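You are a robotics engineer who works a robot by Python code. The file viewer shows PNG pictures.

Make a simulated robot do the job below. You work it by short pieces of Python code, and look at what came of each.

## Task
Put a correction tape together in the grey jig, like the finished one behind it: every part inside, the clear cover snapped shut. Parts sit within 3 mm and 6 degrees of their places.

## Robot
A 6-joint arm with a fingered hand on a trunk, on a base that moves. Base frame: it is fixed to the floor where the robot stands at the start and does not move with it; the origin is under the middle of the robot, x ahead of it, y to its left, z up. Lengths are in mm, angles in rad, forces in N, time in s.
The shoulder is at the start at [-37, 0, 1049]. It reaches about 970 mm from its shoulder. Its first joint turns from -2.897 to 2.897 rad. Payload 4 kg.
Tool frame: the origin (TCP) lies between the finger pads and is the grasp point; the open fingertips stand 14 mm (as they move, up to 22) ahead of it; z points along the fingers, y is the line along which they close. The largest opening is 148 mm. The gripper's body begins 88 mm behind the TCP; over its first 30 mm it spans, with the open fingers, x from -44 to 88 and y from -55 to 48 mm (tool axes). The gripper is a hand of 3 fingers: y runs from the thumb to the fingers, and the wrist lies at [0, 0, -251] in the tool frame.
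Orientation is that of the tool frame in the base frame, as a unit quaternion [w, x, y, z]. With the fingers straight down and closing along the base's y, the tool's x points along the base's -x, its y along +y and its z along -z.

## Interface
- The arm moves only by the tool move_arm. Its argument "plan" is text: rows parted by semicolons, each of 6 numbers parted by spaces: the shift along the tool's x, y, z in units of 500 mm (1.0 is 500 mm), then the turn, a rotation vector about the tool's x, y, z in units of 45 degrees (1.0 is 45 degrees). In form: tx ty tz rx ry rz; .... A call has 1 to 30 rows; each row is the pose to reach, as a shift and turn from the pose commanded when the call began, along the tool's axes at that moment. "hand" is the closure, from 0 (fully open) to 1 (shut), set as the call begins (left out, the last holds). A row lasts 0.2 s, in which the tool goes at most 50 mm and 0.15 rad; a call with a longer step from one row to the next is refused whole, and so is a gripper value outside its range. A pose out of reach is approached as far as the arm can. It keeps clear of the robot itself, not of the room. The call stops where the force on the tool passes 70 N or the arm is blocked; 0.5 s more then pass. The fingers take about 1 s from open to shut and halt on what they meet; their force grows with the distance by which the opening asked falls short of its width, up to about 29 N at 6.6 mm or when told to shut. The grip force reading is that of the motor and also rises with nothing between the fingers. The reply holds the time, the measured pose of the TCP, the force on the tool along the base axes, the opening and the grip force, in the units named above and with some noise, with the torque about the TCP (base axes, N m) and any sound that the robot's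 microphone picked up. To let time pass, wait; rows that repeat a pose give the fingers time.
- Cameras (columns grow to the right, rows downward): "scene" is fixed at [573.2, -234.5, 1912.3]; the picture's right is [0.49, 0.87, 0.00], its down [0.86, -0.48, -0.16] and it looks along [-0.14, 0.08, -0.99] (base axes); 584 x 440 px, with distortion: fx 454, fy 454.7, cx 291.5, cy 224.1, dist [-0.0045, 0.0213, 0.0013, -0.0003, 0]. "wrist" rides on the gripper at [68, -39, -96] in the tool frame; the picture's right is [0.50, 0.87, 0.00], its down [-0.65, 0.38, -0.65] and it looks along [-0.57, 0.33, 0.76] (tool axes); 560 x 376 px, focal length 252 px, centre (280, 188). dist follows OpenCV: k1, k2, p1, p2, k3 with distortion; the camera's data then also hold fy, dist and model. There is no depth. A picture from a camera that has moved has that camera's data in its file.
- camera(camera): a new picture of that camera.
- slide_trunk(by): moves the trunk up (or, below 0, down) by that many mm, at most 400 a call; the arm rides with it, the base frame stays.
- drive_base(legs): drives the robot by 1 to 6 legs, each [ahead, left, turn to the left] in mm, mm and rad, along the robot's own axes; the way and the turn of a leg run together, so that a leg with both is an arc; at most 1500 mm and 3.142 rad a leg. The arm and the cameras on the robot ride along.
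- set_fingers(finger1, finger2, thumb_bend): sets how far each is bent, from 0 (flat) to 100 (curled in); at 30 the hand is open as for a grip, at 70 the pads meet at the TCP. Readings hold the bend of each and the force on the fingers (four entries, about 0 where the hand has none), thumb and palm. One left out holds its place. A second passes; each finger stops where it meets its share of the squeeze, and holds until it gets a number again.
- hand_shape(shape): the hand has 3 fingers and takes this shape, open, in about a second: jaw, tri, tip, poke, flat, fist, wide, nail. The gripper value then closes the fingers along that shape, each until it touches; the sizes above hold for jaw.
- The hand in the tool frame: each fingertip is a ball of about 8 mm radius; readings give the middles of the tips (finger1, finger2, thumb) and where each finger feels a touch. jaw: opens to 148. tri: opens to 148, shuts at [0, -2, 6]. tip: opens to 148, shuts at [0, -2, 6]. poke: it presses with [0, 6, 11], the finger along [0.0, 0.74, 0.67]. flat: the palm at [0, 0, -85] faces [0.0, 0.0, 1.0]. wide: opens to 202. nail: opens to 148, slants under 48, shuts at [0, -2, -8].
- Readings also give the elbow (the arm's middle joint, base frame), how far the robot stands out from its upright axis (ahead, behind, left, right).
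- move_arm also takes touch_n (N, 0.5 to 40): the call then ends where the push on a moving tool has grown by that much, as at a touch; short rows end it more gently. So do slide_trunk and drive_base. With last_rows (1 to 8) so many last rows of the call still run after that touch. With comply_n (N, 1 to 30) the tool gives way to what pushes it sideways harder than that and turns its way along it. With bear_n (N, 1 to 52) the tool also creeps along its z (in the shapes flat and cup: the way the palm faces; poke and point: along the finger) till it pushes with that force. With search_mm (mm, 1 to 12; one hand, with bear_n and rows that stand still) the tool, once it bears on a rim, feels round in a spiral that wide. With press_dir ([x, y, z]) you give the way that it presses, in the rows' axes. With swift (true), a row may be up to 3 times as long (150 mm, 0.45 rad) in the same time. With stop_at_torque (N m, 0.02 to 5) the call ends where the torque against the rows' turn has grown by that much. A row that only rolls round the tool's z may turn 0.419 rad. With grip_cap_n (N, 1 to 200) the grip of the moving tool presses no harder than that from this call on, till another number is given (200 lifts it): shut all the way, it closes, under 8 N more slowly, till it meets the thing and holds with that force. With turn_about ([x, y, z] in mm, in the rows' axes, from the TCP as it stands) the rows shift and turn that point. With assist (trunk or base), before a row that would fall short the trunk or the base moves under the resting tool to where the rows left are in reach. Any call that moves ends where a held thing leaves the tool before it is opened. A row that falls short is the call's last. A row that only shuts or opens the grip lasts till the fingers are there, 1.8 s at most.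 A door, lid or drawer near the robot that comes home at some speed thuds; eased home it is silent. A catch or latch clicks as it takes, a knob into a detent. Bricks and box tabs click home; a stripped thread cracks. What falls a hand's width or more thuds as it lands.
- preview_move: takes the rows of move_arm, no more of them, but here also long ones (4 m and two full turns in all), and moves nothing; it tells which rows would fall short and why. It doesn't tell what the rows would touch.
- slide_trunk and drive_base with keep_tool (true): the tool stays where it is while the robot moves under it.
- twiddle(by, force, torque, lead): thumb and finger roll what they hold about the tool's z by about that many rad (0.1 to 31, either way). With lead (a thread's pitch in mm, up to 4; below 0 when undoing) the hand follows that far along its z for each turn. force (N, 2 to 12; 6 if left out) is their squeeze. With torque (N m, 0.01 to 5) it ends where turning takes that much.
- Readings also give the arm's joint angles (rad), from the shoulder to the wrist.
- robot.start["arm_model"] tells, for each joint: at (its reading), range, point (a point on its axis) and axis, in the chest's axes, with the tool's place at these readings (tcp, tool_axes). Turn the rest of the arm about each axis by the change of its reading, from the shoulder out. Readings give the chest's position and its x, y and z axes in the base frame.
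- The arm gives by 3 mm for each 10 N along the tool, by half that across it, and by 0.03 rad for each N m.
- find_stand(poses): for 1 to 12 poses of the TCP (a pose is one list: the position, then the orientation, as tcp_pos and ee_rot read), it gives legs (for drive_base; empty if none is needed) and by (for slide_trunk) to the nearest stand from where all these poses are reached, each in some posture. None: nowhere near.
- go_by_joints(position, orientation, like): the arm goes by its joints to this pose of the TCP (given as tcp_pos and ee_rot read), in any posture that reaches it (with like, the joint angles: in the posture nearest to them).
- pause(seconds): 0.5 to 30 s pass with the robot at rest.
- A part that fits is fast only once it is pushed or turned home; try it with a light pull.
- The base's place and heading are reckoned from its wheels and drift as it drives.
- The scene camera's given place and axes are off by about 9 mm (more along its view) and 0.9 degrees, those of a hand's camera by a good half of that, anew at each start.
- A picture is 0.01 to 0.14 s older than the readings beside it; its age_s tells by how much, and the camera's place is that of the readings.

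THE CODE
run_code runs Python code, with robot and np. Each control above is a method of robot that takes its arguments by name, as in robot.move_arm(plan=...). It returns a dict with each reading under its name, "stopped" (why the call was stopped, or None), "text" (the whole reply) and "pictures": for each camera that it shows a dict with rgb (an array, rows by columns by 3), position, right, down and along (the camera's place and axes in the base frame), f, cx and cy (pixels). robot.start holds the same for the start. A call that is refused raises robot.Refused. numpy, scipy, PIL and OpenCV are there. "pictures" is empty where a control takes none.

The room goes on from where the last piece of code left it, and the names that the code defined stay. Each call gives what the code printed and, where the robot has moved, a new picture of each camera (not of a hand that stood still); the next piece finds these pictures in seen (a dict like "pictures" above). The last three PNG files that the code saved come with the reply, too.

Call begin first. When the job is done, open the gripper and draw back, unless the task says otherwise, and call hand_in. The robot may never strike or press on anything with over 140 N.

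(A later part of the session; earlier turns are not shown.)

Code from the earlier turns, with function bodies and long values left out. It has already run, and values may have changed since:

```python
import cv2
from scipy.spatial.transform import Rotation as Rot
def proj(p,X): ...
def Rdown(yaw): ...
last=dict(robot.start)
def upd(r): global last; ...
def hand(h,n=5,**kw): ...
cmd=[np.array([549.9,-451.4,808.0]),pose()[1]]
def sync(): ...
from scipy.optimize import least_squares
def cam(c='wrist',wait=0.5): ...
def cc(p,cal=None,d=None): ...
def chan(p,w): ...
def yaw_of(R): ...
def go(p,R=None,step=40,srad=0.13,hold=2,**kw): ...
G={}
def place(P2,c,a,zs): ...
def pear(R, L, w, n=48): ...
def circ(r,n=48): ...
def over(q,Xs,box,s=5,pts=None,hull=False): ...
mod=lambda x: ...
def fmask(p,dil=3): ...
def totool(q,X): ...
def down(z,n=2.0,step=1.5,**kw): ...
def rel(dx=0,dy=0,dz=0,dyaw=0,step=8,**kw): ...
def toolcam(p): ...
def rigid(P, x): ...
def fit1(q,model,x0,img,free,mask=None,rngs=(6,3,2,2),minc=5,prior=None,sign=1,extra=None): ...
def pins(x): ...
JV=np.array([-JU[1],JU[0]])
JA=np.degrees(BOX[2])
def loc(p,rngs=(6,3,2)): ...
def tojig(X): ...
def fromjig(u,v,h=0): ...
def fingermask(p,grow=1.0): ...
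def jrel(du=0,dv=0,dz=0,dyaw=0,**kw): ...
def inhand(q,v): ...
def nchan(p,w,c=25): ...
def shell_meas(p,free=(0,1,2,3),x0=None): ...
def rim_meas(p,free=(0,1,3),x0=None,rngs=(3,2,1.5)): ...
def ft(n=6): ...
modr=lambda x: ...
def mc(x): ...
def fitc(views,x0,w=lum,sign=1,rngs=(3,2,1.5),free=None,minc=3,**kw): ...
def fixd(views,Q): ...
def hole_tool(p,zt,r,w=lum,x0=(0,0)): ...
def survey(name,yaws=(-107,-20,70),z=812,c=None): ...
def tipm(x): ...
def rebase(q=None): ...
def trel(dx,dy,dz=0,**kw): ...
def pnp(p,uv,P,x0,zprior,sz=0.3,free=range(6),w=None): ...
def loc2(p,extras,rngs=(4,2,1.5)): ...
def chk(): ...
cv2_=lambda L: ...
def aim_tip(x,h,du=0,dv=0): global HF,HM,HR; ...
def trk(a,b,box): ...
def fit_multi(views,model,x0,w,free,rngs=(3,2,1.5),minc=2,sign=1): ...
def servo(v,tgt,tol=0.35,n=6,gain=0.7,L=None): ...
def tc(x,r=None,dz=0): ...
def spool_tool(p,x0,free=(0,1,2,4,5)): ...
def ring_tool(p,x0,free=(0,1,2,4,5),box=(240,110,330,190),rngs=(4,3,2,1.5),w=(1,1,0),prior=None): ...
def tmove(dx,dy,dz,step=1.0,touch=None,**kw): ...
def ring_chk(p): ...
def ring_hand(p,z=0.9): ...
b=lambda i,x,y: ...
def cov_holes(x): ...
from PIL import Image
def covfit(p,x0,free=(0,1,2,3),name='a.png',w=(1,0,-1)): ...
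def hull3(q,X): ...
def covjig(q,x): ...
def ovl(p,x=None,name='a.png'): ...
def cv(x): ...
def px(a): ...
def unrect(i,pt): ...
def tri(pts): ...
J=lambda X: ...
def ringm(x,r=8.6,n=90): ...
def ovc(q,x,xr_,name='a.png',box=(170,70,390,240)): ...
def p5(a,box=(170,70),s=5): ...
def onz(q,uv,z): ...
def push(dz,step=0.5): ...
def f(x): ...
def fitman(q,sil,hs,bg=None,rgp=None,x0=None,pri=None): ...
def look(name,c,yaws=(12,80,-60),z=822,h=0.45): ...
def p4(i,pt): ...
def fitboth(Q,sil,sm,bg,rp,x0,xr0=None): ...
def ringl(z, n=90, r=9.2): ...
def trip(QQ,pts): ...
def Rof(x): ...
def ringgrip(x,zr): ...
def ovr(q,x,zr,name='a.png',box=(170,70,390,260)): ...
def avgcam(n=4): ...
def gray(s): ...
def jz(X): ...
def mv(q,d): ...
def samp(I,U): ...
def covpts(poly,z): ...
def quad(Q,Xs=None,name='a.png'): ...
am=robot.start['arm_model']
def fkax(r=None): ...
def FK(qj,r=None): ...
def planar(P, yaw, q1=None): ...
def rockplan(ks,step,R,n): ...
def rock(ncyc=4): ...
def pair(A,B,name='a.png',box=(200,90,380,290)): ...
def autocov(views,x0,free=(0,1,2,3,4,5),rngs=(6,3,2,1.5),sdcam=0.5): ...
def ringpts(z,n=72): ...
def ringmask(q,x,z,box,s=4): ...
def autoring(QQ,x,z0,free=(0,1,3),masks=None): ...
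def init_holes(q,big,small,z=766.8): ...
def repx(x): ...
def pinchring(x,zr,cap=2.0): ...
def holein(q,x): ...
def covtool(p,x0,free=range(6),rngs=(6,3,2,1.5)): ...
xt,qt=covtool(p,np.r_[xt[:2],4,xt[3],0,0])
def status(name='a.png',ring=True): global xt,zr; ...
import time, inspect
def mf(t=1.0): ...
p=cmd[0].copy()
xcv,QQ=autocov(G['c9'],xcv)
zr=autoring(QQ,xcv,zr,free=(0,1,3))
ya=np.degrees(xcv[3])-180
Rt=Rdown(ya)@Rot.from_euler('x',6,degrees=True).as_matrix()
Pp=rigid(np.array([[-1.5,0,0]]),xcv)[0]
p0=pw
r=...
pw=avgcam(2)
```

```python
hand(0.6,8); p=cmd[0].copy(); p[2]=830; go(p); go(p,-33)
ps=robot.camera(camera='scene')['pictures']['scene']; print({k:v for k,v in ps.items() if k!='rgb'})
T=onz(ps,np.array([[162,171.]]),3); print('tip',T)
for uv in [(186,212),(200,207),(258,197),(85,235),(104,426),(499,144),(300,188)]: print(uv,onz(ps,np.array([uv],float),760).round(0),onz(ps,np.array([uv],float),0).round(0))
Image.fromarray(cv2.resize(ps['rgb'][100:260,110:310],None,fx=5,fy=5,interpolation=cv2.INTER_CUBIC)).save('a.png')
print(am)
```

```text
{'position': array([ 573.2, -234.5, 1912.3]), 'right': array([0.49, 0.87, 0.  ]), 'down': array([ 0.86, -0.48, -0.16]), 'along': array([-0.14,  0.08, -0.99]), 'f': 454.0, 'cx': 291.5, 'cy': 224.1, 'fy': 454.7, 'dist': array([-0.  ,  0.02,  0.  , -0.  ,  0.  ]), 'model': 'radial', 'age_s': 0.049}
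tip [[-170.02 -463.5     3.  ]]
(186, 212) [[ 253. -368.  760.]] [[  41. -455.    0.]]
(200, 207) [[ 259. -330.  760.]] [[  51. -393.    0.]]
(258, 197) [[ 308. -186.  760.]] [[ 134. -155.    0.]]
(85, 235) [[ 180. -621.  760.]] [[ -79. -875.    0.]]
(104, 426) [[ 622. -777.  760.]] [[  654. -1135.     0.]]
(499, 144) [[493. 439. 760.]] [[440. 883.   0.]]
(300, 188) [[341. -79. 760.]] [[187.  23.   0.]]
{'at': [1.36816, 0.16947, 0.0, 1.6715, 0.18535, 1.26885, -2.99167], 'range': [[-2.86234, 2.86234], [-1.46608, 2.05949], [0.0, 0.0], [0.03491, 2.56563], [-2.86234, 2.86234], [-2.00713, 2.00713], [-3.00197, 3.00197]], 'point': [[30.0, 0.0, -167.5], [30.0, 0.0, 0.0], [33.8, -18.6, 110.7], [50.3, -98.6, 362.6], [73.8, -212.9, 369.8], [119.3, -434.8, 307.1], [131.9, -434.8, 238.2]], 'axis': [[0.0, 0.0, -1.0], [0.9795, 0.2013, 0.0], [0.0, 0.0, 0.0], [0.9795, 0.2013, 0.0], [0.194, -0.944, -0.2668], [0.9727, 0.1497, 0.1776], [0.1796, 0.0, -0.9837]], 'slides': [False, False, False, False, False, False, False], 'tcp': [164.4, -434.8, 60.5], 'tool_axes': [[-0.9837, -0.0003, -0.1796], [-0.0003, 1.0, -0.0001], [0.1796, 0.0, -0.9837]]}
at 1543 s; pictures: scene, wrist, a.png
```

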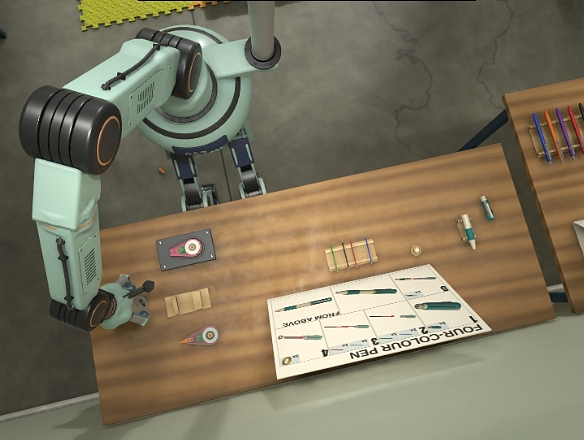

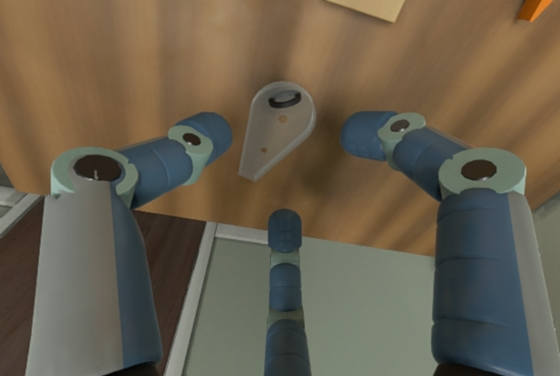

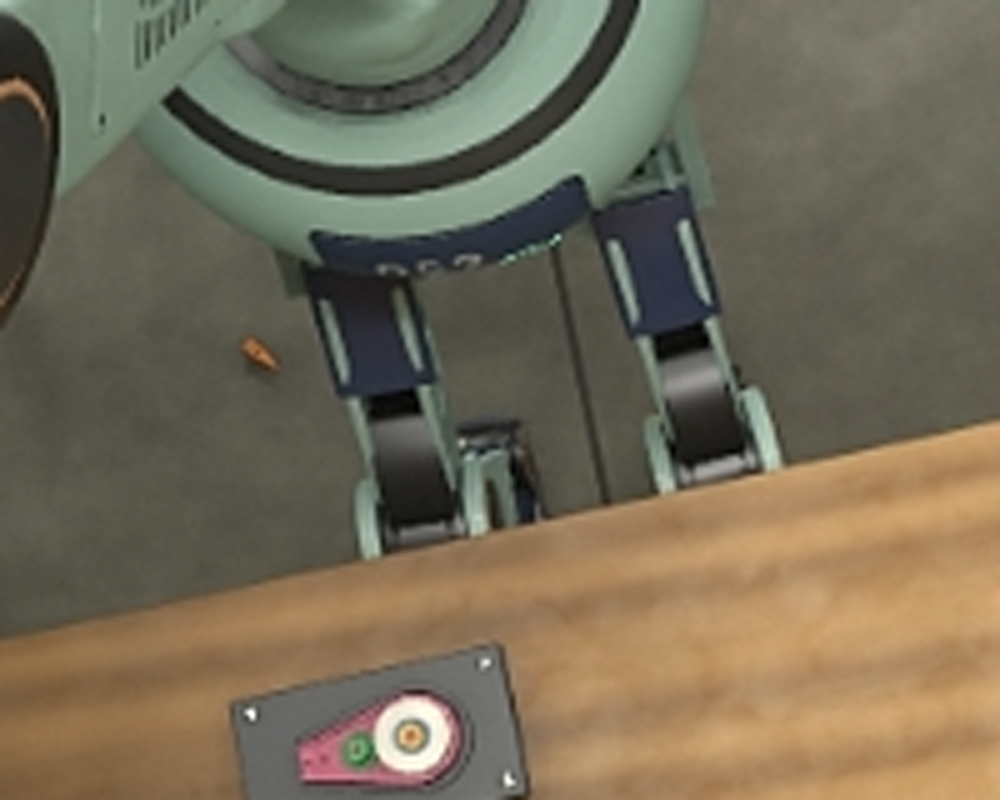

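```python
def quat(R):
    x,y,z,w=Rot.from_matrix(R).as_quat(); return [float(w),float(x),float(y),float(z)]
for ya in (0,60,120,180):
    r=robot.find_stand(poses=[[-170,-463,3]+quat(Rdown(ya)),[-170,-463,70]+quat(Rdown(ya))]); print(ya,r['text'])
print(last['text'])
```

```text
0 legs: None
by: None
60 legs: None
by: None
120 legs: None
by: None
180 legs: None
by: None
time_s: 1542.9
tcp_pos: [392.8, -571.9, 832.3]
ee_rot: [0.001, 0.879, 0.478, 0.002]
ft_force: [0.2, 1.2, 0.2]
mean force: [0.26, -0.17, -0.23]
torque: [0.01, -0.01, 0.01]
gripper_width: 58.3
gripper_force: 0.0
shape: tip
bend: [54.0, 54.0, 54.0]
finger forces: [0.0, 0.0, 0.0, 0.0, 0.0, 0.0]
fingertips: [[32.5, 19.5, 6.1], [-33.4, 20.0, 6.0], [-0.2, -37.1, 6.4]]
joint angles: [0.49, 0.483, 0.0, 1.815, 0.136, 0.688, -0.309]
elbow: [228.6, -383.5, 1321.9]
joints allow a turn about the tool's z of: [3.316, -2.618]
trunk travel left (down, up): [-201.0, 116.0]
robot x, y, heading: [67.0, -231.0, -0.292]
stands out: [469.0, 309.0, 356.0, 305.0]
chest position: [5.2, -211.9, 1054.3]
chest axes: [[0.9419, -0.2845, -0.1786], [0.2892, 0.9573, 0.0], [0.1709, -0.0517, 0.9839]]
stops so far: 1, the hardest at 78 N
at 1543 s; pictures: scene, wrist
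```

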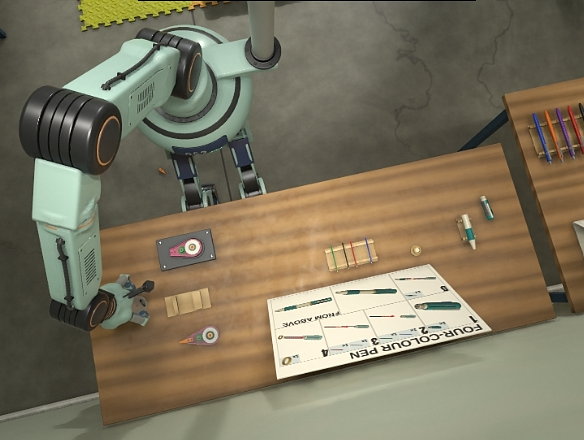

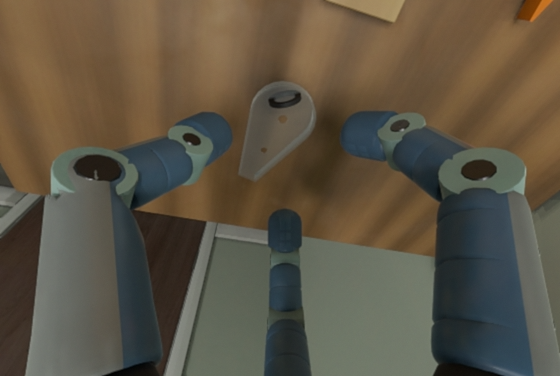

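```python
for z in (400,300,200,150,100,60,30,15):
    r=robot.find_stand(poses=[[-170,-463,z]+quat(Rdown(60))]); print(z,r['text'].replace('\n',' | '))
print(robot.start['text'])
```

```text
400 legs: [] | by: 0.0
300 legs: [] | by: -100.0
200 legs: [] | by: -200.0
150 legs: [] | by: -200.0
100 legs: [] | by: -200.0
60 legs: None | by: None
30 legs: None | by: None
15 legs: None | by: None
time_s: 0.0
tcp_pos: [105.8, -435.0, 1083.5]
ee_rot: [0.0, 0.001, 1.0, 0.0]
ft_force: [-1.2, -0.1, -0.3]
torque: [0.03, 0.0, -0.01]
gripper_width: 147.9
gripper_force: 0.0
shape: jaw
bend: [30.0, 30.0, 30.0]
finger forces: [0.1, 0.1, 0.0, 0.0, 0.0, 0.0]
fingertips: [[71.2, 41.8, 5.2], [-70.9, 41.2, 6.1], [-0.1, -82.6, 5.9]]
joint angles: [1.368, 0.169, 0.0, 1.672, 0.185, 1.269, -2.991]
elbow: [46.4, -99.5, 1403.5]
trunk travel left (down, up): [-200.0, 117.0]
robot x, y, heading: [0.1, 1.5, -0.0]
stands out: [260.0, 309.0, 356.0, 526.0]
chest position: [-67.2, 0.5, 1053.3]
chest axes: [[0.9839, 0.0, -0.1789], [0.0, 1.0, 0.0], [0.1789, 0.0, 0.9839]]
at 1543 s; pictures: scene, wrist
```

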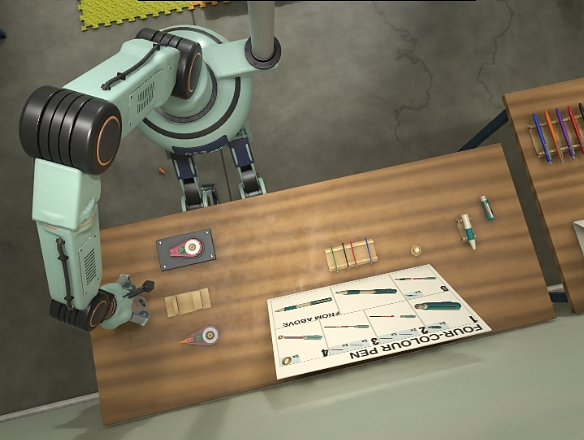

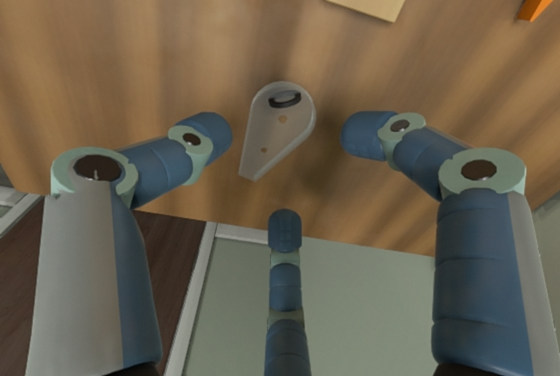

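```python
bx,by_,bh=last['robot x, y, heading']
def rob2base(a,l): return [bx+a*np.cos(bh)-l*np.sin(bh), by_+a*np.sin(bh)+l*np.cos(bh)]
t0=time.time()
for a,l in [(300,0),(400,0),(500,0),(300,-200),(200,-300),(300,-300),(100,-350),(400,-200)]:
    out=[]
    for z in (2,40):
        r=robot.find_stand(poses=[rob2base(a,l)+[z]+quat(Rdown(60))]); out.append((z,r['text'].replace('\n',' | ')))
    print((a,l),out,round(time.time()-t0))
```

```text
(300, 0) [(2, 'legs: None | by: None'), (40, 'legs: None | by: None')] 0
(400, 0) [(2, 'legs: None | by: None'), (40, 'legs: None | by: None')] 1
(500, 0) [(2, 'legs: None | by: None'), (40, 'legs: None | by: None')] 1
(300, -200) [(2, 'legs: None | by: None'), (40, 'legs: [] | by: -200.0')] 1
(200, -300) [(2, 'legs: None | by: None'), (40, 'legs: [] | by: -200.0')] 2
(300, -300) [(2, 'legs: None | by: None'), (40, 'legs: None | by: None')] 2
(100, -350) [(2, 'legs: None | by: None'), (40, 'legs: [] | by: -200.0')] 2
(400, -200) [(2, 'legs: None | by: None'), (40, 'legs: None | by: None')] 2
at 1543 s; pictures: scene, wrist
```

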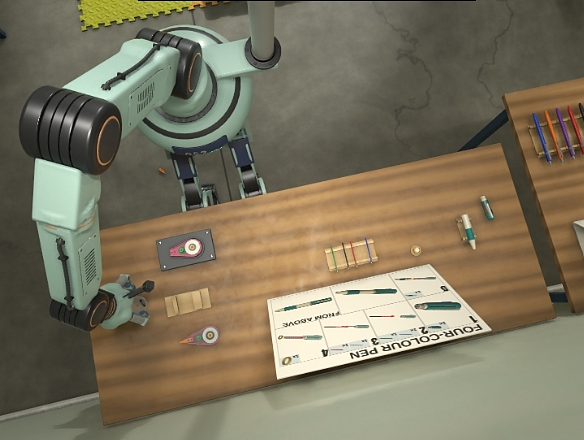

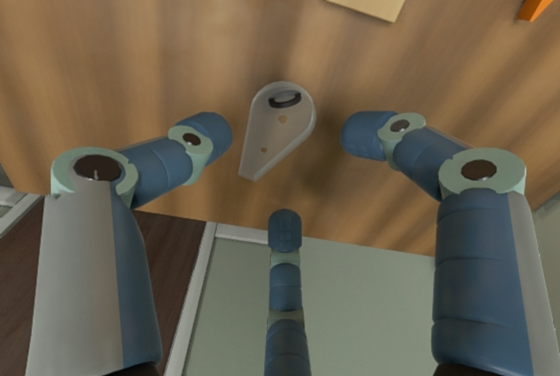

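```python
def okz(a,l,z,R=None):
    r=robot.find_stand(poses=[rob2base(a,l)+[z]+quat(Rdown(60) if R is None else R)]); return r['legs']==[], r
def lowest(a,l,R=None):
    lo,hi=-8,56
    if not okz(a,l,hi,R)[0]: return None
    while hi-lo>2:
        m=(lo+hi)/2
        if okz(a,l,m,R)[0]: hi=m
        else: lo=m
    return hi
t0=time.time()
for l in (0,-100,-150,-200,-250,-300,-350):
    print(l,[(a,lowest(a,l)) for a in (50,100,150,200,250,300,350)],round(time.time()-t0))
```

```text
0 [(50, None), (100, None), (150, None), (200, None), (250, None), (300, None), (350, 16.0)] 2
-100 [(50, None), (100, None), (150, None), (200, None), (250, None), (300, None), (350, 24.0)] 5
-150 [(50, None), (100, None), (150, None), (200, None), (250, None), (300, 6.0), (350, 36.0)] 9
-200 [(50, None), (100, None), (150, None), (200, None), (250, None), (300, 22.0), (350, 52.0)] 12
-250 [(50, None), (100, None), (150, None), (200, None), (250, 16.0), (300, 40.0), (350, None)] 15
-300 [(50, None), (100, None), (150, 4.0), (200, 20.0), (250, 40.0), (300, None), (350, None)] 19
-350 [(50, 22.0), (100, 20.0), (150, 32.0), (200, 48.0), (250, None), (300, None), (350, None)] 22
at 1543 s; pictures: scene, wrist
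```

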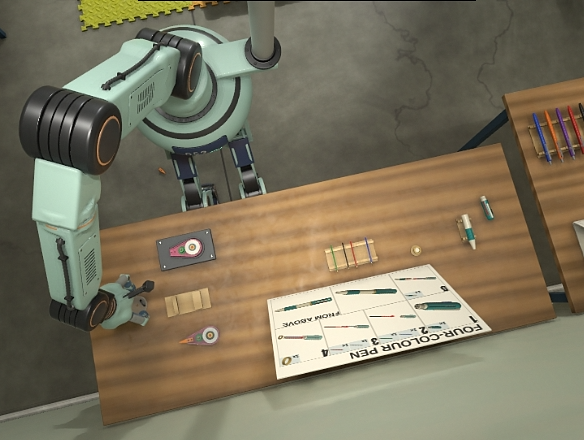

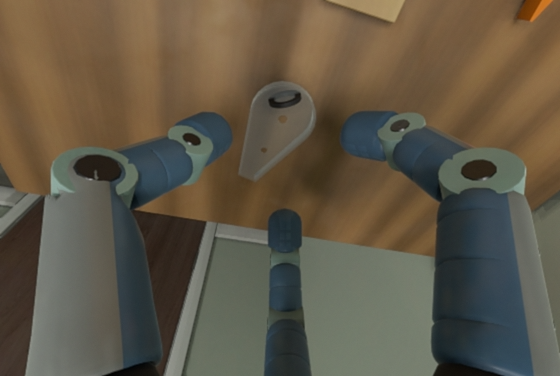

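```python
hand(0.3,6); G['edge']=[]
for (u,v,ya) in [(-190,40,-33),(-190,60,40),(-190,70,110)]:
    P=fromjig(u,v); go([P[0],P[1],850],ya); G['edge'].append(cam())
Image.fromarray(np.hstack([p['rgb'] for p in G['edge']])).save('a.png'); print(last['joint angles'])
```

```text
Traceback (most recent call last):
  File "code186", line 3, in <module>
    P=fromjig(u,v); go([P[0],P[1],850],ya); G['edge'].append(cam())
                    ~~^^^^^^^^^^^^^^^^^^^^
  File "code26", line 36, in go
    r=run((rows+[rows[-1]]*hold)[:30],**kw)
  File "code26", line 11, in run
    if not t.startswith('every'): raise Halt('preview: '+t)
                                  ^^^^^^^^^^^^^^^^^^^^^^^^^
Halt: preview: would fall short: row 9, 10, 11, 12 (row 9: joint 6 at its end (1 is at the shoulder); short by 2.0 mm and 0.07 rad; another posture of the arm reaches the last pose; with assist the robot looks for a place from which the rows are in reach)
fingertips at the last pose, as now bent (base frame): [[154.0, -537.0, 845.0], [251.0, -502.0, 846.0], [234.0, -604.0, 846.0]]
at 1550 s; pictures: scene, wrist
```

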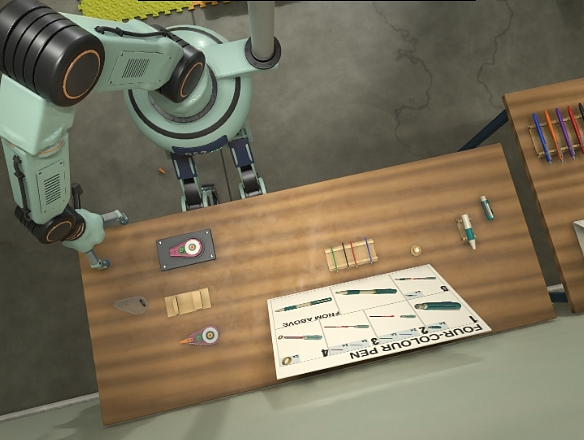

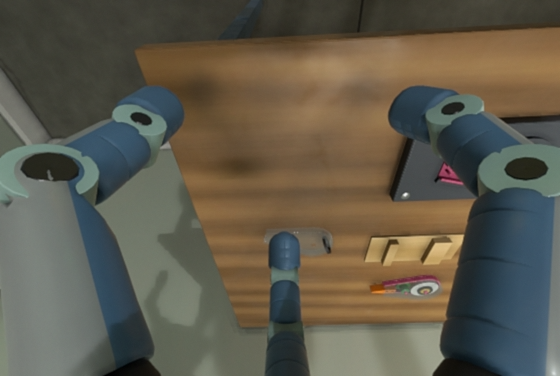

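```python
from scipy.ndimage import map_coordinates
Image.fromarray(np.hstack([cv2.resize(p['rgb'],None,fx=1.6,fy=1.6,interpolation=cv2.INTER_CUBIC) for p in G['edge']])).save('a.png')
for p in G['edge']:
    q=cc(p); im=chan(p,(1,0,-1)).astype(float); out=[]
    for u in range(-260,-90,20):
        vs=np.arange(60,130,0.25); X=np.array([np.r_[fromjig(u,v)[:2],760.2] for v in vs]); uv=proj(q,X)
        if (uv<2).any() or (uv[:,0]>557).any() or (uv[:,1]>373).any(): continue
        s=map_coordinates(im,[uv[:,1],uv[:,0]],order=1); g=np.gradient(cv2.GaussianBlur(s[None],(0,0),2)[0]); out.append((u,float(vs[np.argmin(g)])))
    print(out)
# level hand: z = a, camera side up
uc=np.array([0.866,-0.5,0]); 
def Redge(adeg):
    a=np.array([np.cos(np.radians(adeg)),np.sin(np.radians(adeg)),0]); up=np.array([0,0,1.])
    A=np.c_[uc,np.cross([0,0,1],uc),[0,0,1]]; B=np.c_[up,np.cross(a,up),a]; return B@A.T
for u in (-240,-190,-140):
    for da in (-30,-15,0,15):
        P=fromjig(u,105); P[2]=767
        print(u,da,robot.find_stand(poses=[list(P)+quat(Redge(JA-90+da))])['text'].replace('\n',' | '))
```

```text
[(-260, 101.0), (-240, 101.0), (-220, 101.0), (-200, 101.0), (-180, 100.75), (-160, 100.75)]
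[]
-240 -30 legs: [[0.0, 75.0, 0.0]] | by: 0.0
-240 -15 legs: [] | by: 0.0
-240 0 legs: [] | by: 0.0
-240 15 legs: [] | by: 0.0
-190 -30 legs: [[0.0, 75.0, 0.0]] | by: 100.0
-190 -15 legs: [] | by: 100.0
-190 0 legs: [] | by: 0.0
-190 15 legs: [] | by: 0.0
-140 -30 legs: [[75.0, 150.0, 0.0]] | by: 0.0
-140 -15 legs: [[0.0, 75.0, 0.0]] | by: 0.0
-140 0 legs: [] | by: 0.0
-140 15 legs: [] | by: 0.0
at 1550 s; pictures: scene, wrist, a.png
```

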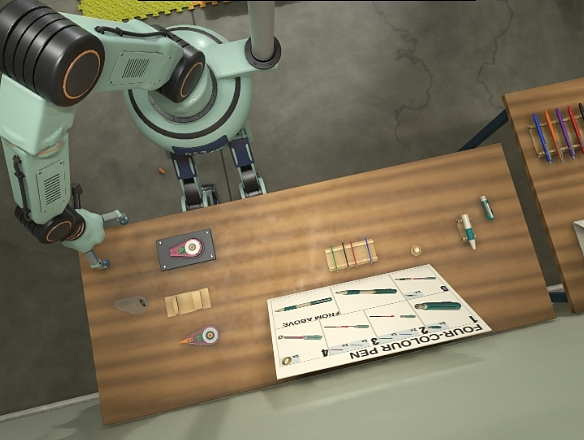

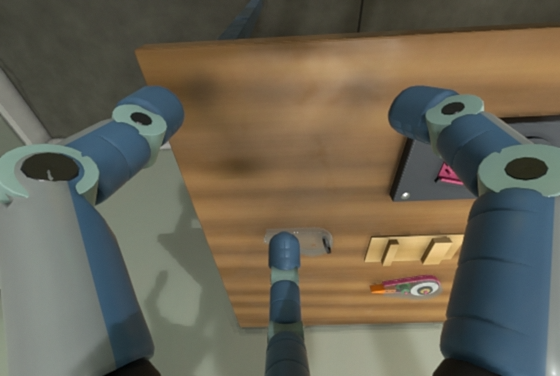

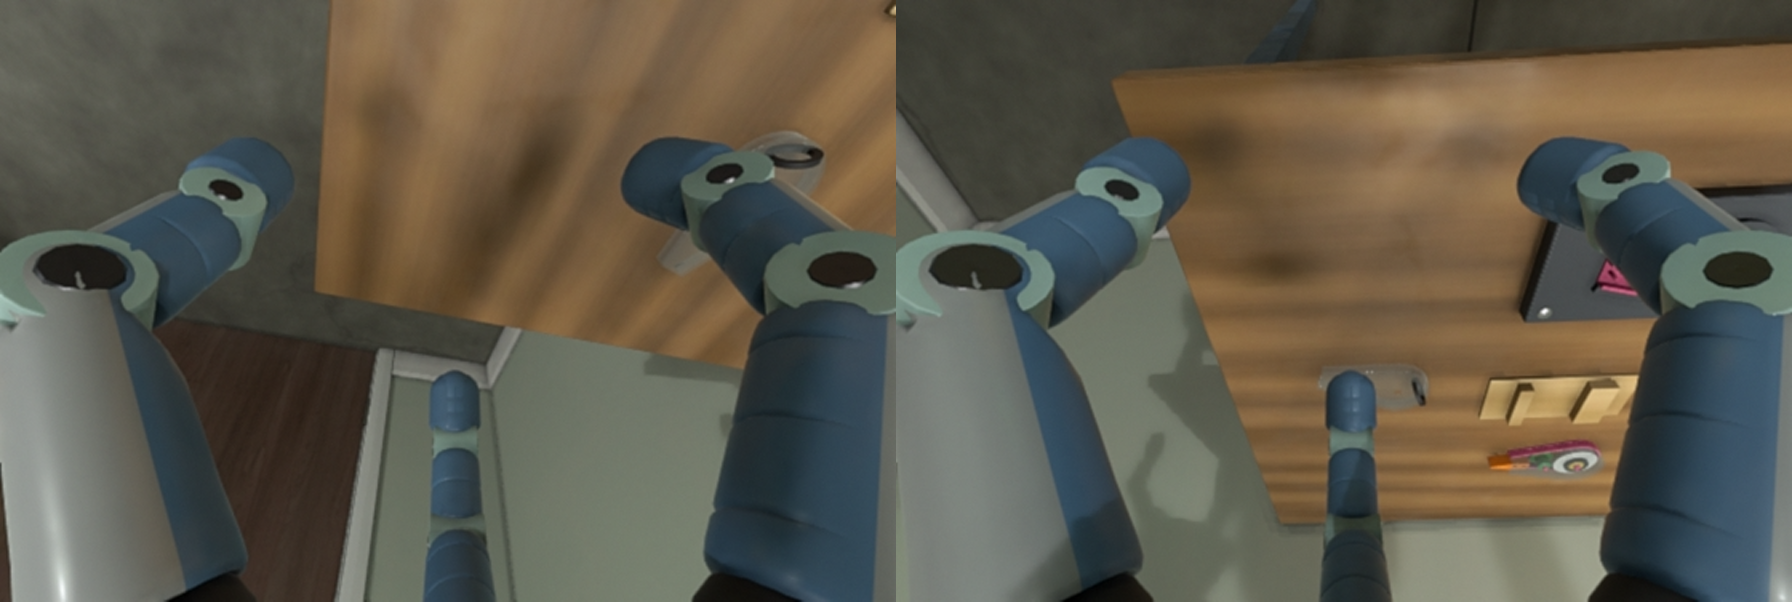

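```python
IDX=[0,1,3,4,5,6]
def IK(P,R,q0=None,r=None):
    q=np.array(q0 if q0 is not None else last['joint angles'],float)
    def f(y):
        qq=q.copy(); qq[IDX]=y; p,Rr,_,_=FK(qq,r); return np.r_[(p-P)/100,Rot.from_matrix(Rr.T@R).as_rotvec()]
    s=least_squares(f,q[IDX]); q[IDX]=s.x; return q,np.linalg.norm(s.fun)
def slerp(Ra,Rb,t): return Ra@Rot.from_rotvec(Rot.from_matrix(Ra.T@Rb).as_rotvec()*t).as_matrix()
def Rtilt(adeg,el):  # el=0 level, 90 fingers down
    R=Redge(adeg); ax=np.array([-np.sin(np.radians(adeg)),np.cos(np.radians(adeg)),0]); return Rot.from_rotvec(ax*np.radians(el)).as_matrix()@R
print(last['joint angles'],yaw_of(Rtilt(JA-90,90)))
for u,da in ((-220,0),(-220,20)):
    q=np.array(last['joint angles']); q[6]=0
    for el,z,v in [(90,850,60),(70,850,80),(50,850,100),(30,850,110),(15,830,125),(0,830,135),(0,767,135),(0,767,105)]:
        P=fromjig(u,v); P[2]=z; q,e=IK(P,Rtilt(JA-90+da,el),q); _,_,_,pts=FK(q); print(u,da,el,q.round(2),round(e,3),'elbow',pts[3].round(0),'wrist',pts[5].round(0))
```

```text
[0.778, 0.253, 0.0, 2.238, 0.251, 0.534, -1.977] -136.85784208079085
-220 0 90 [0.83 0.3  0.   2.17 0.25 0.57 1.06] 0.0 elbow [ 154. -370. 1373.] wrist [ 214. -578. 1101.]
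-220 0 70 [ 1.06  0.26  0.    2.38  1.15  0.5  -0.  ] 0.0 elbow [ 121. -368. 1384.] wrist [ 113. -547. 1086.]
-220 0 50 [ 1.32  0.39  0.    2.5   1.61  0.84 -0.72] 0.0 elbow [  83. -414. 1368.] wrist [  22. -519. 1042.]
-220 0 30 [ 1.49  0.65  0.    2.51  1.65  1.23 -1.06] 0.0 elbow [  25. -485. 1316.] wrist [ -41. -500.  975.]
-220 0 15 [ 1.58  0.94  0.    2.41  1.58  1.49 -1.26] 0.0 elbow [ -31. -541. 1235.] wrist [ -80. -489.  895.]
-220 0 0 [ 1.6   1.15  0.    2.29  1.49  1.73 -1.36] 0.0 elbow [ -61. -565. 1166.] wrist [ -97. -483.  830.]
-220 0 0 [ 1.56  1.33  0.    2.16  1.52  1.74 -1.4 ] 0.0 elbow [ -63. -581. 1099.] wrist [ -97. -483.  767.]
-220 0 0 [ 1.46  1.32  0.    2.17  1.61  1.78 -1.4 ] 0.0 elbow [ -26. -589. 1098.] wrist [ -69. -492.  767.]
-220 20 90 [0.83 0.3  0.   2.17 0.25 0.57 0.71] 0.0 elbow [ 154. -370. 1373.] wrist [ 214. -578. 1101.]
-220 20 70 [ 1.09  0.31  0.    2.3   0.96  0.63 -0.17] 0.0 elbow [ 120. -386. 1376.] wrist [ 110. -577. 1086.]
-220 20 50 [ 1.33  0.46  0.    2.33  1.24  0.94 -0.68] 0.0 elbow [  77. -436. 1355.] wrist [  15. -575. 1042.]
-220 20 30 [ 1.47  0.69  0.    2.28  1.29  1.26 -0.93] 0.0 elbow [  26. -496. 1305.] wrist [ -50. -575.  975.]
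-220 20 15 [ 1.54  0.94  0.    2.17  1.26  1.49 -1.08] 0.0 elbow [ -18. -544. 1234.] wrist [ -90. -572.  895.]
-220 20 0 [ 1.56  1.13  0.    2.06  1.22  1.72 -1.16] 0.0 elbow [ -43. -568. 1172.] wrist [-108. -570.  830.]
-220 20 0 [ 1.53  1.3   0.    1.94  1.25  1.71 -1.2 ] 0.0 elbow [ -47. -583. 1109.] wrist [-108. -570.  767.]
-220 20 0 [ 1.45  1.28  0.    1.94  1.33  1.72 -1.19] 0.0 elbow [ -18. -588. 1109.] wrist [ -79. -578.  767.]
at 1550 s; pictures: none, as the robot has not moved
```

```python
print(xt)
upd(robot.hand_shape(shape='nail'))
go([xcv[0],xcv[1],850],12)
V=look('c9',xcv[:2],yaws=(40,-40,-2),z=822)
xcv,QQ=autocov(G['c9'],xcv); print(xcv[:3].round(2),np.degrees(xcv[3:]).round(1))
zr=autoring(QQ,xcv,zr,free=(0,1,3))
def nailgrip(xcv):
    R=Rdown(np.degrees(xcv[3])-60); P=xcv[:3]-R@np.array([0.8,0.45,0])
    hand(0.655,6); go([P[0],P[1],790],R); go([P[0],P[1],771],R,step=8)
    down(757,2.5,0.6)
    r=hand(1.0,10,grip_cap_n=3,bear_n=3); sync(); print(r['fingertips'],r['finger forces'],r['tcp_pos'])
nailgrip(xcv)
p=cmd[0].copy(); p[2]+=8; go(p,step=2)
status()
```

```text
[-0.81  1.53  0.1  -0.53 -0.02  0.01]
  cov n [[156, 17, 14], [188, 17, 12], [158, 17, 12]] med 0.16
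[ 391.59 -572.02  760.93] [58.1  0.   0.1]
  ring [13.73  6.73 10.3 ] normal az/el [39.9  0. ] r 15.3 az 26 cost 607
down: [390.3, -574.0, 761.2] [0.3, -0.6, 1.0] stopped in row 21: the force on the tool changed by as much as was asked; the commanded pose now lies on the row's line, as far along as the tool got
[[24.5, 14.2, -7.9], [-24.5, 14.0, -8.1], [0.4, -30.3, -8.0]] [2.0, 2.7, 0.1, 0.0, 3.3, 0.0] [391.4, -572.1, 760.5]
  cov n [[138, 0, 16]] med 0.14
  in tool: hole 0.4 -1.9 rim z 0.4 yaw 30.5 tilt [ 0.8 -0.9]
  ring [13.49  6.51 10.3 ] normal az/el [37.7  0. ] r 15.0 az 26 cost 348
at 1576 s; pictures: scene, wrist, a.png
```

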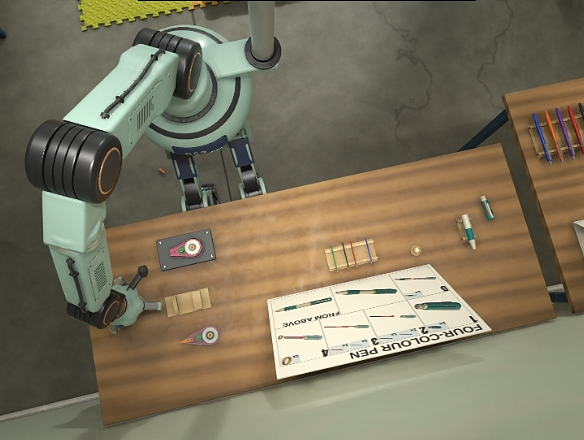

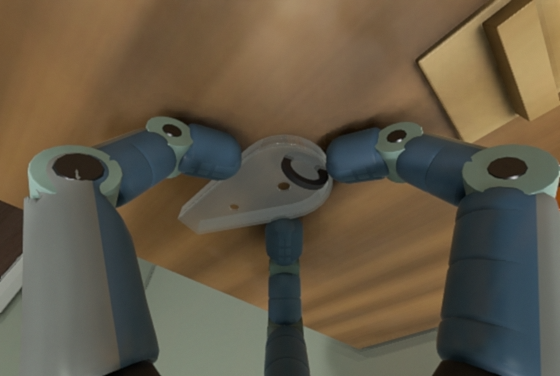

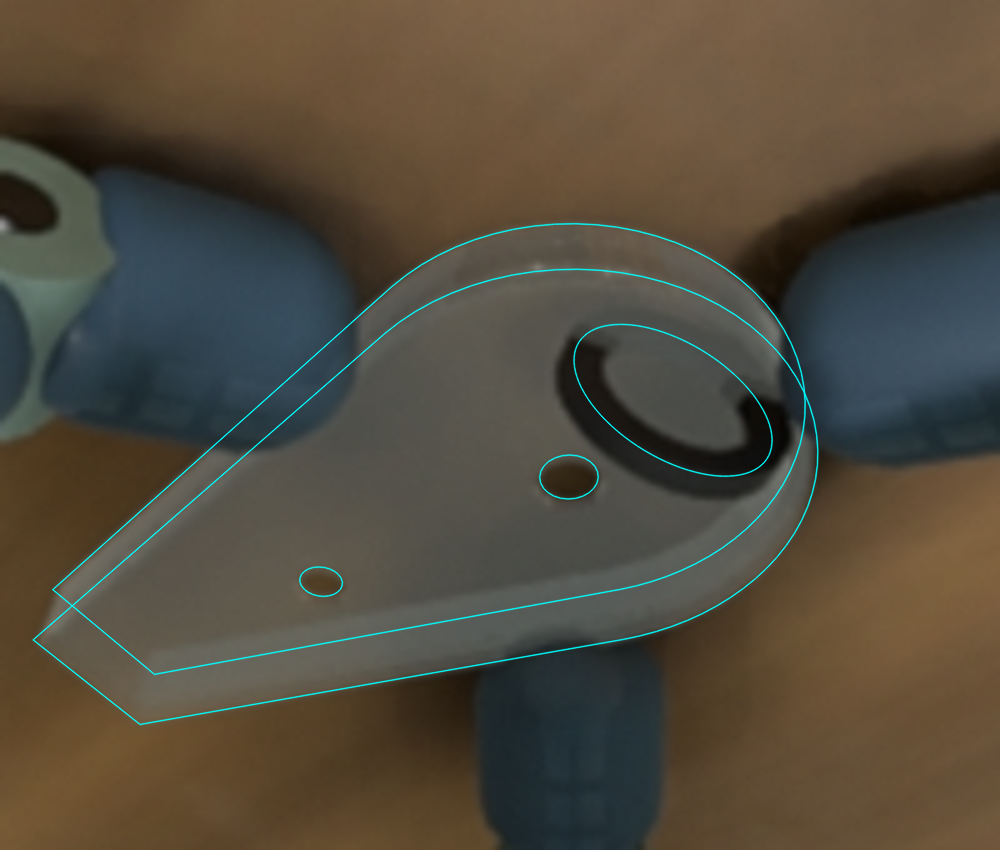

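```python
pin=avgcam(4); qt=toolcam(pin)
ims=[cv2.resize(pin['rgb'][140:205,270:345],None,fx=10,fy=10,interpolation=cv2.INTER_CUBIC)]
Image.fromarray(np.clip(np.hstack(ims)*1.8,0,255).astype(np.uint8)).save('a.png')
```

```text
at 1577 s; pictures: scene, wrist, a.png
```

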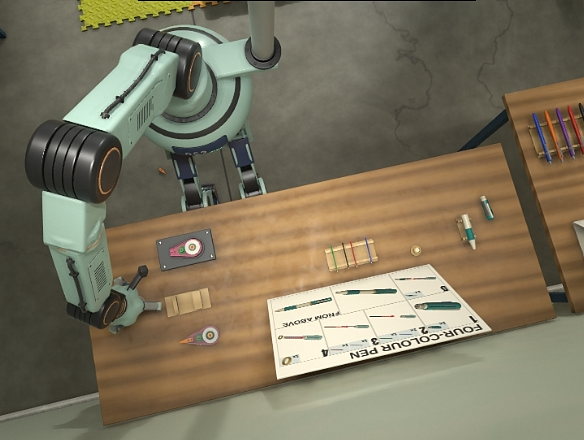

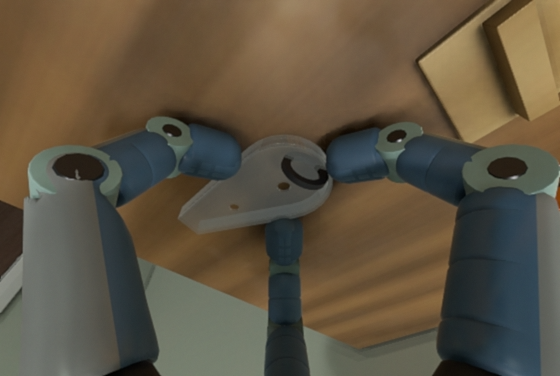

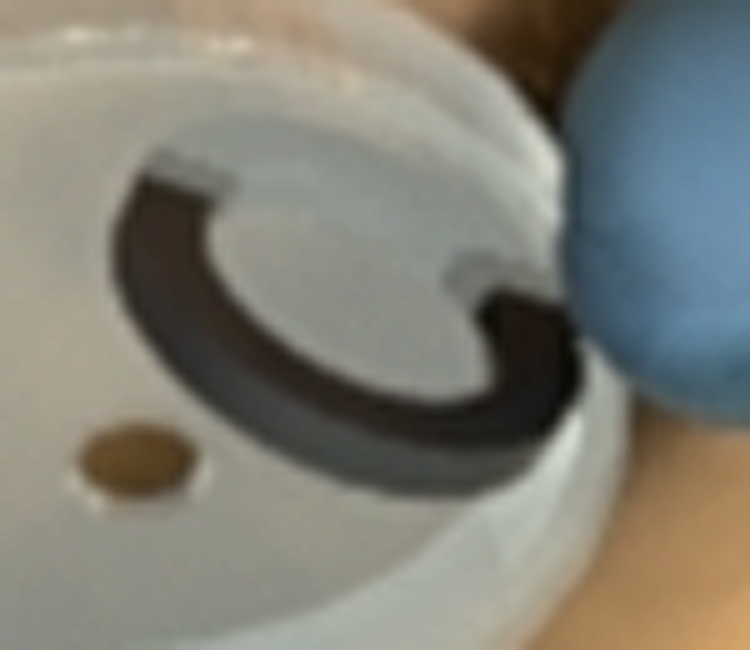

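```python
def tocov(q,x):
    Rm=(Rot.from_rotvec([x[4],x[5],0])*Rot.from_rotvec([0,0,x[3]])).as_matrix()
    return dict(q,position=Rm.T@(q['position']-x[:3]),right=Rm.T@q['right'],down=Rm.T@q['down'],along=Rm.T@q['along'])
xt,qt=covtool(pin,xt,rngs=(3,2,1.5)); qt['rgb']=pin['rgb']
CV=[tocov(qt,xt)]+[tocov(q,xcv) for q in QQ]; X0=np.zeros(6)
z1=autoring(CV,X0,np.r_[13.5,6.5,11.5,zr[3],0],free=(0,1,2,3,4))
ims=[]
for q in CV:
    c=proj(q,z1[None,:3]+[0,0,3])[0].astype(int); P=ringpts(z1)
    ims.append(over(q,[P[:,k] for k in range(4)],(c[0]-35,c[1]-35,c[0]+35,c[1]+35),7))
Image.fromarray(np.clip(np.hstack(ims)*1.5,0,255).astype(np.uint8)).save('a.png')
```

```text
  cov n [[147, 0, 16]] med 0.17
  in tool: hole 0.3 -1.8 rim z 0.6 yaw 30.5 tilt [ 0.6 -0.6]
  ring [13.53  6.48 10.9 ] normal az/el [40. -4.] r 15.0 az 26 cost 904
at 1577 s; pictures: a.png
```

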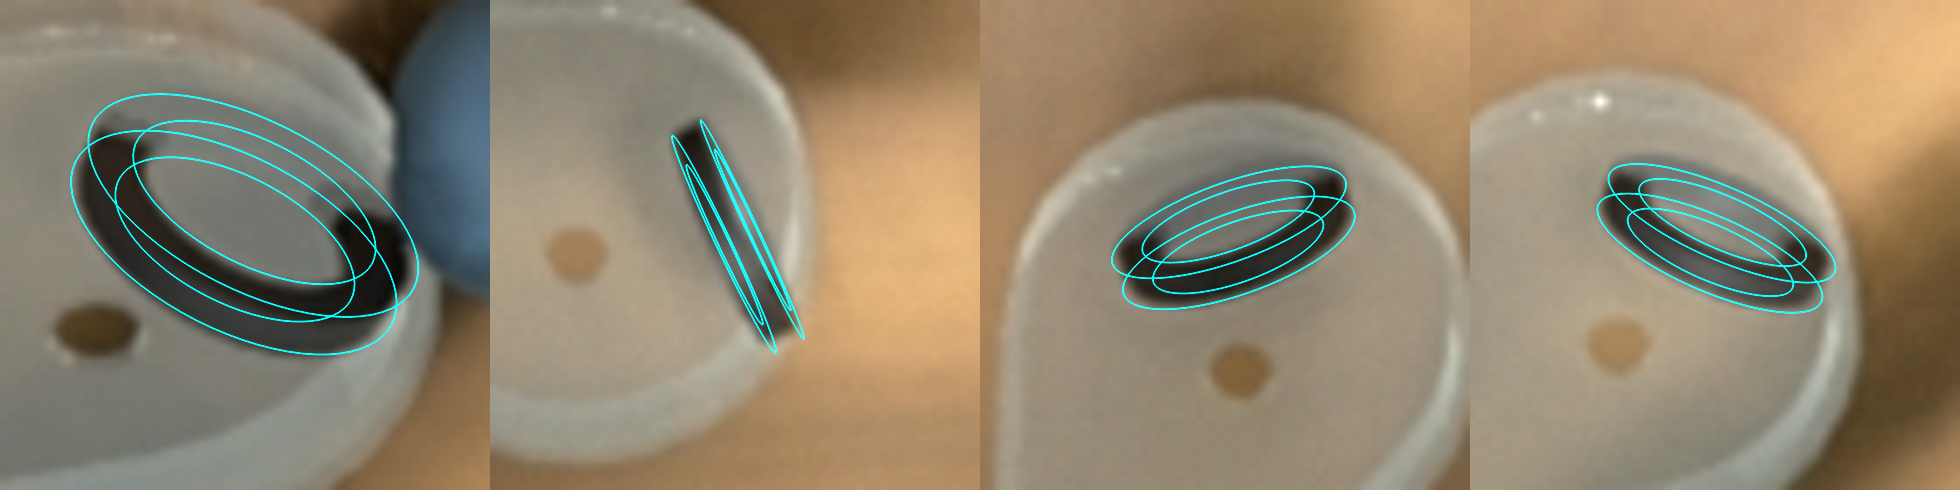

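```python
def setdown(u,v,axis,zc=769):
    R=Rdown(axis-(90+np.degrees(xt[3]))); H=fromjig(u,v); P=H-R@np.array([xt[0],-xt[1],0])
    p=cmd[0].copy(); p[2]=zc; go(p,step=3)
    go([P[0],P[1],zc],R,step=12,srad=0.08); return R
print(np.degrees(xt[3]))
setdown(-205,82,JA-93)
pw=status(ring=False); q=cc(pw); covjig(q,xt)
im=chan(pw,(1,0,-1)).astype(float)
Image.fromarray(over(q,[np.array([np.r_[fromjig(u,101)[:2],760.2] for u in (-260,-150)])],(100,60,460,300),3)).save('b.png')
```

```text
-30.53041697692869
  cov n [[37, 16, 0]] med 0.12
  in tool: hole -0.0 -1.4 rim z 2.0 yaw 34.6 tilt [ 2.3 -4.5]
big [-206.87   81.85   -3.48] small [-203.38  109.61   -4.52] ang -97.16 z nose/back/l/r [764.46 767.46 768.33 764.91]
at 1582 s; pictures: scene, wrist, a.png, b.png
```

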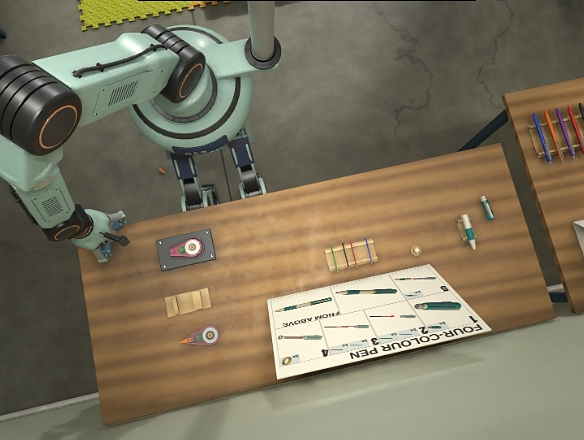

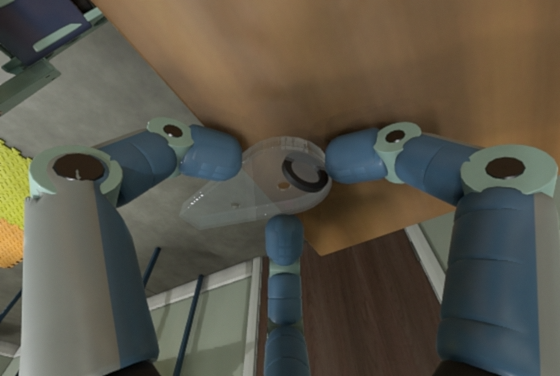

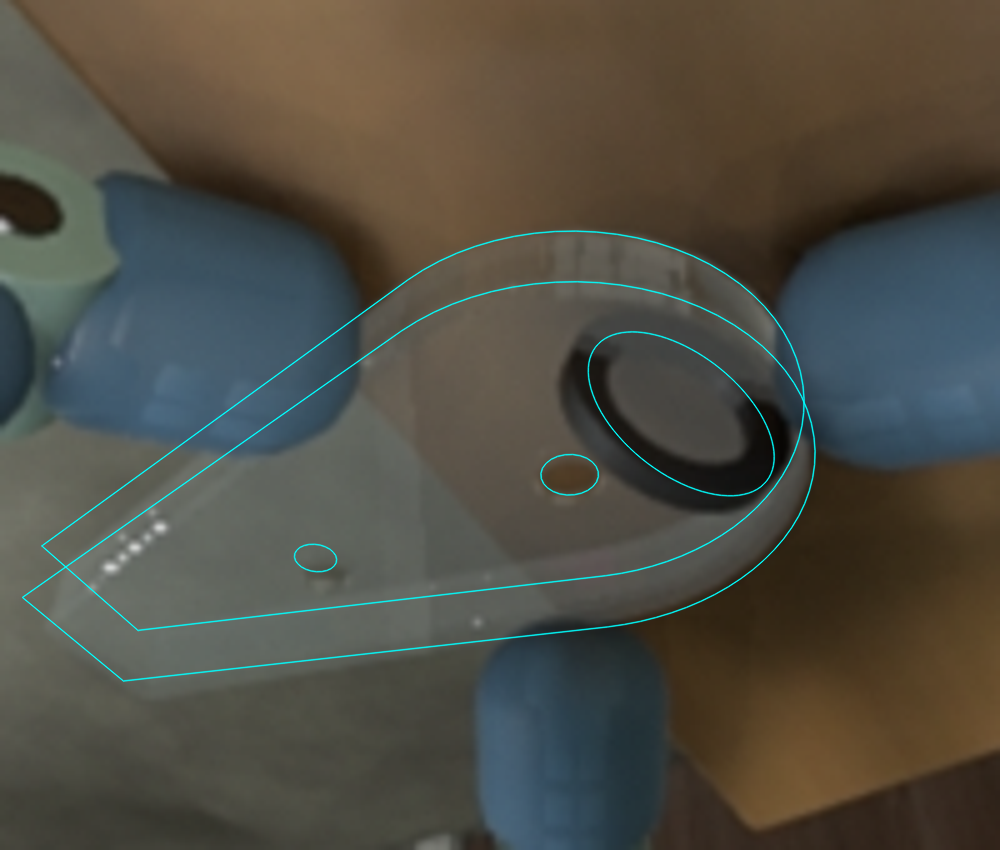

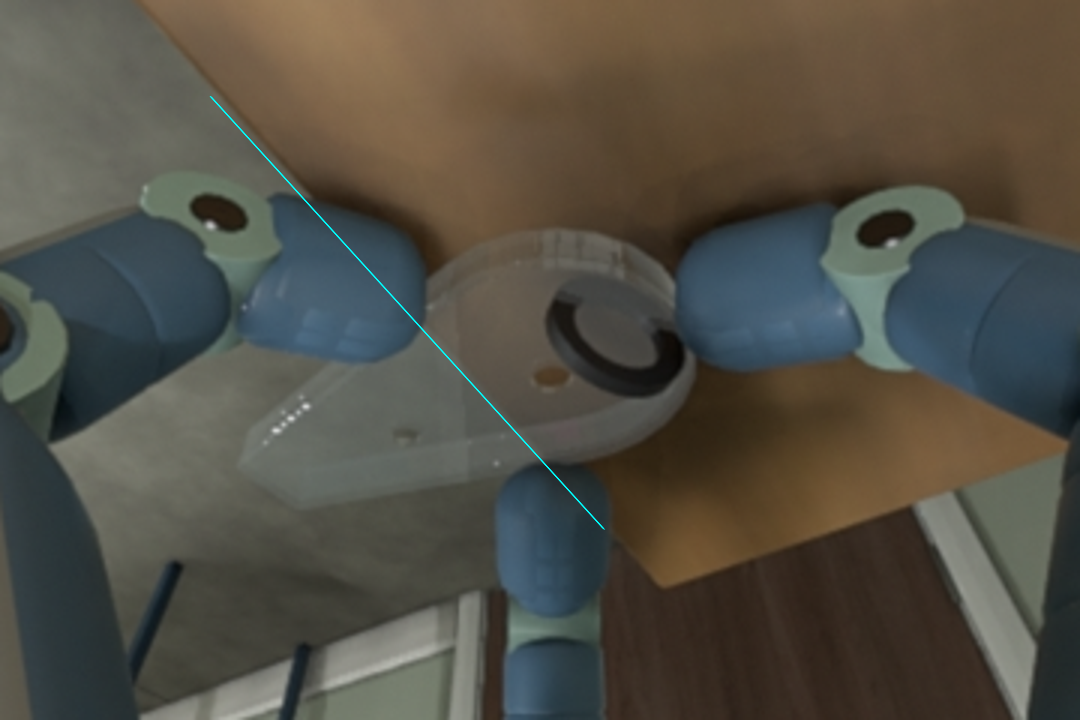

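```python
xt=np.array([0.3,1.8,-0.6,np.radians(-30.5),0.01,-0.01])
p=cmd[0].copy(); p[:2]-=2*JV; go(p,step=2)
down(757,2.0,0.6)
for h in (0.68,0.62,0.55): r=hand(h,4); print(r['fingertips'])
pw=cam(); Image.fromarray(pw['rgb'][80:290,140:420]).resize((1120,840),Image.LANCZOS).save('a.png')
```

```text
down: [199.2, -561.0, 765.2] [-0.2, -0.2, 1.1] stopped in row 8: the force on the tool changed by as much as was asked; the commanded pose now lies on the row's line, as far along as the tool got
[[26.8, 14.8, -8.0], [-27.4, 16.6, -8.4], [0.4, -30.3, -8.0]]
[[31.0, 18.9, -2.8], [-31.0, 17.9, -3.0], [-0.1, -35.3, -2.6]]
[[37.2, 21.6, 3.4], [-36.0, 20.8, 3.2], [0.2, -40.4, 2.8]]
at 1590 s; pictures: scene, wrist, a.png
```

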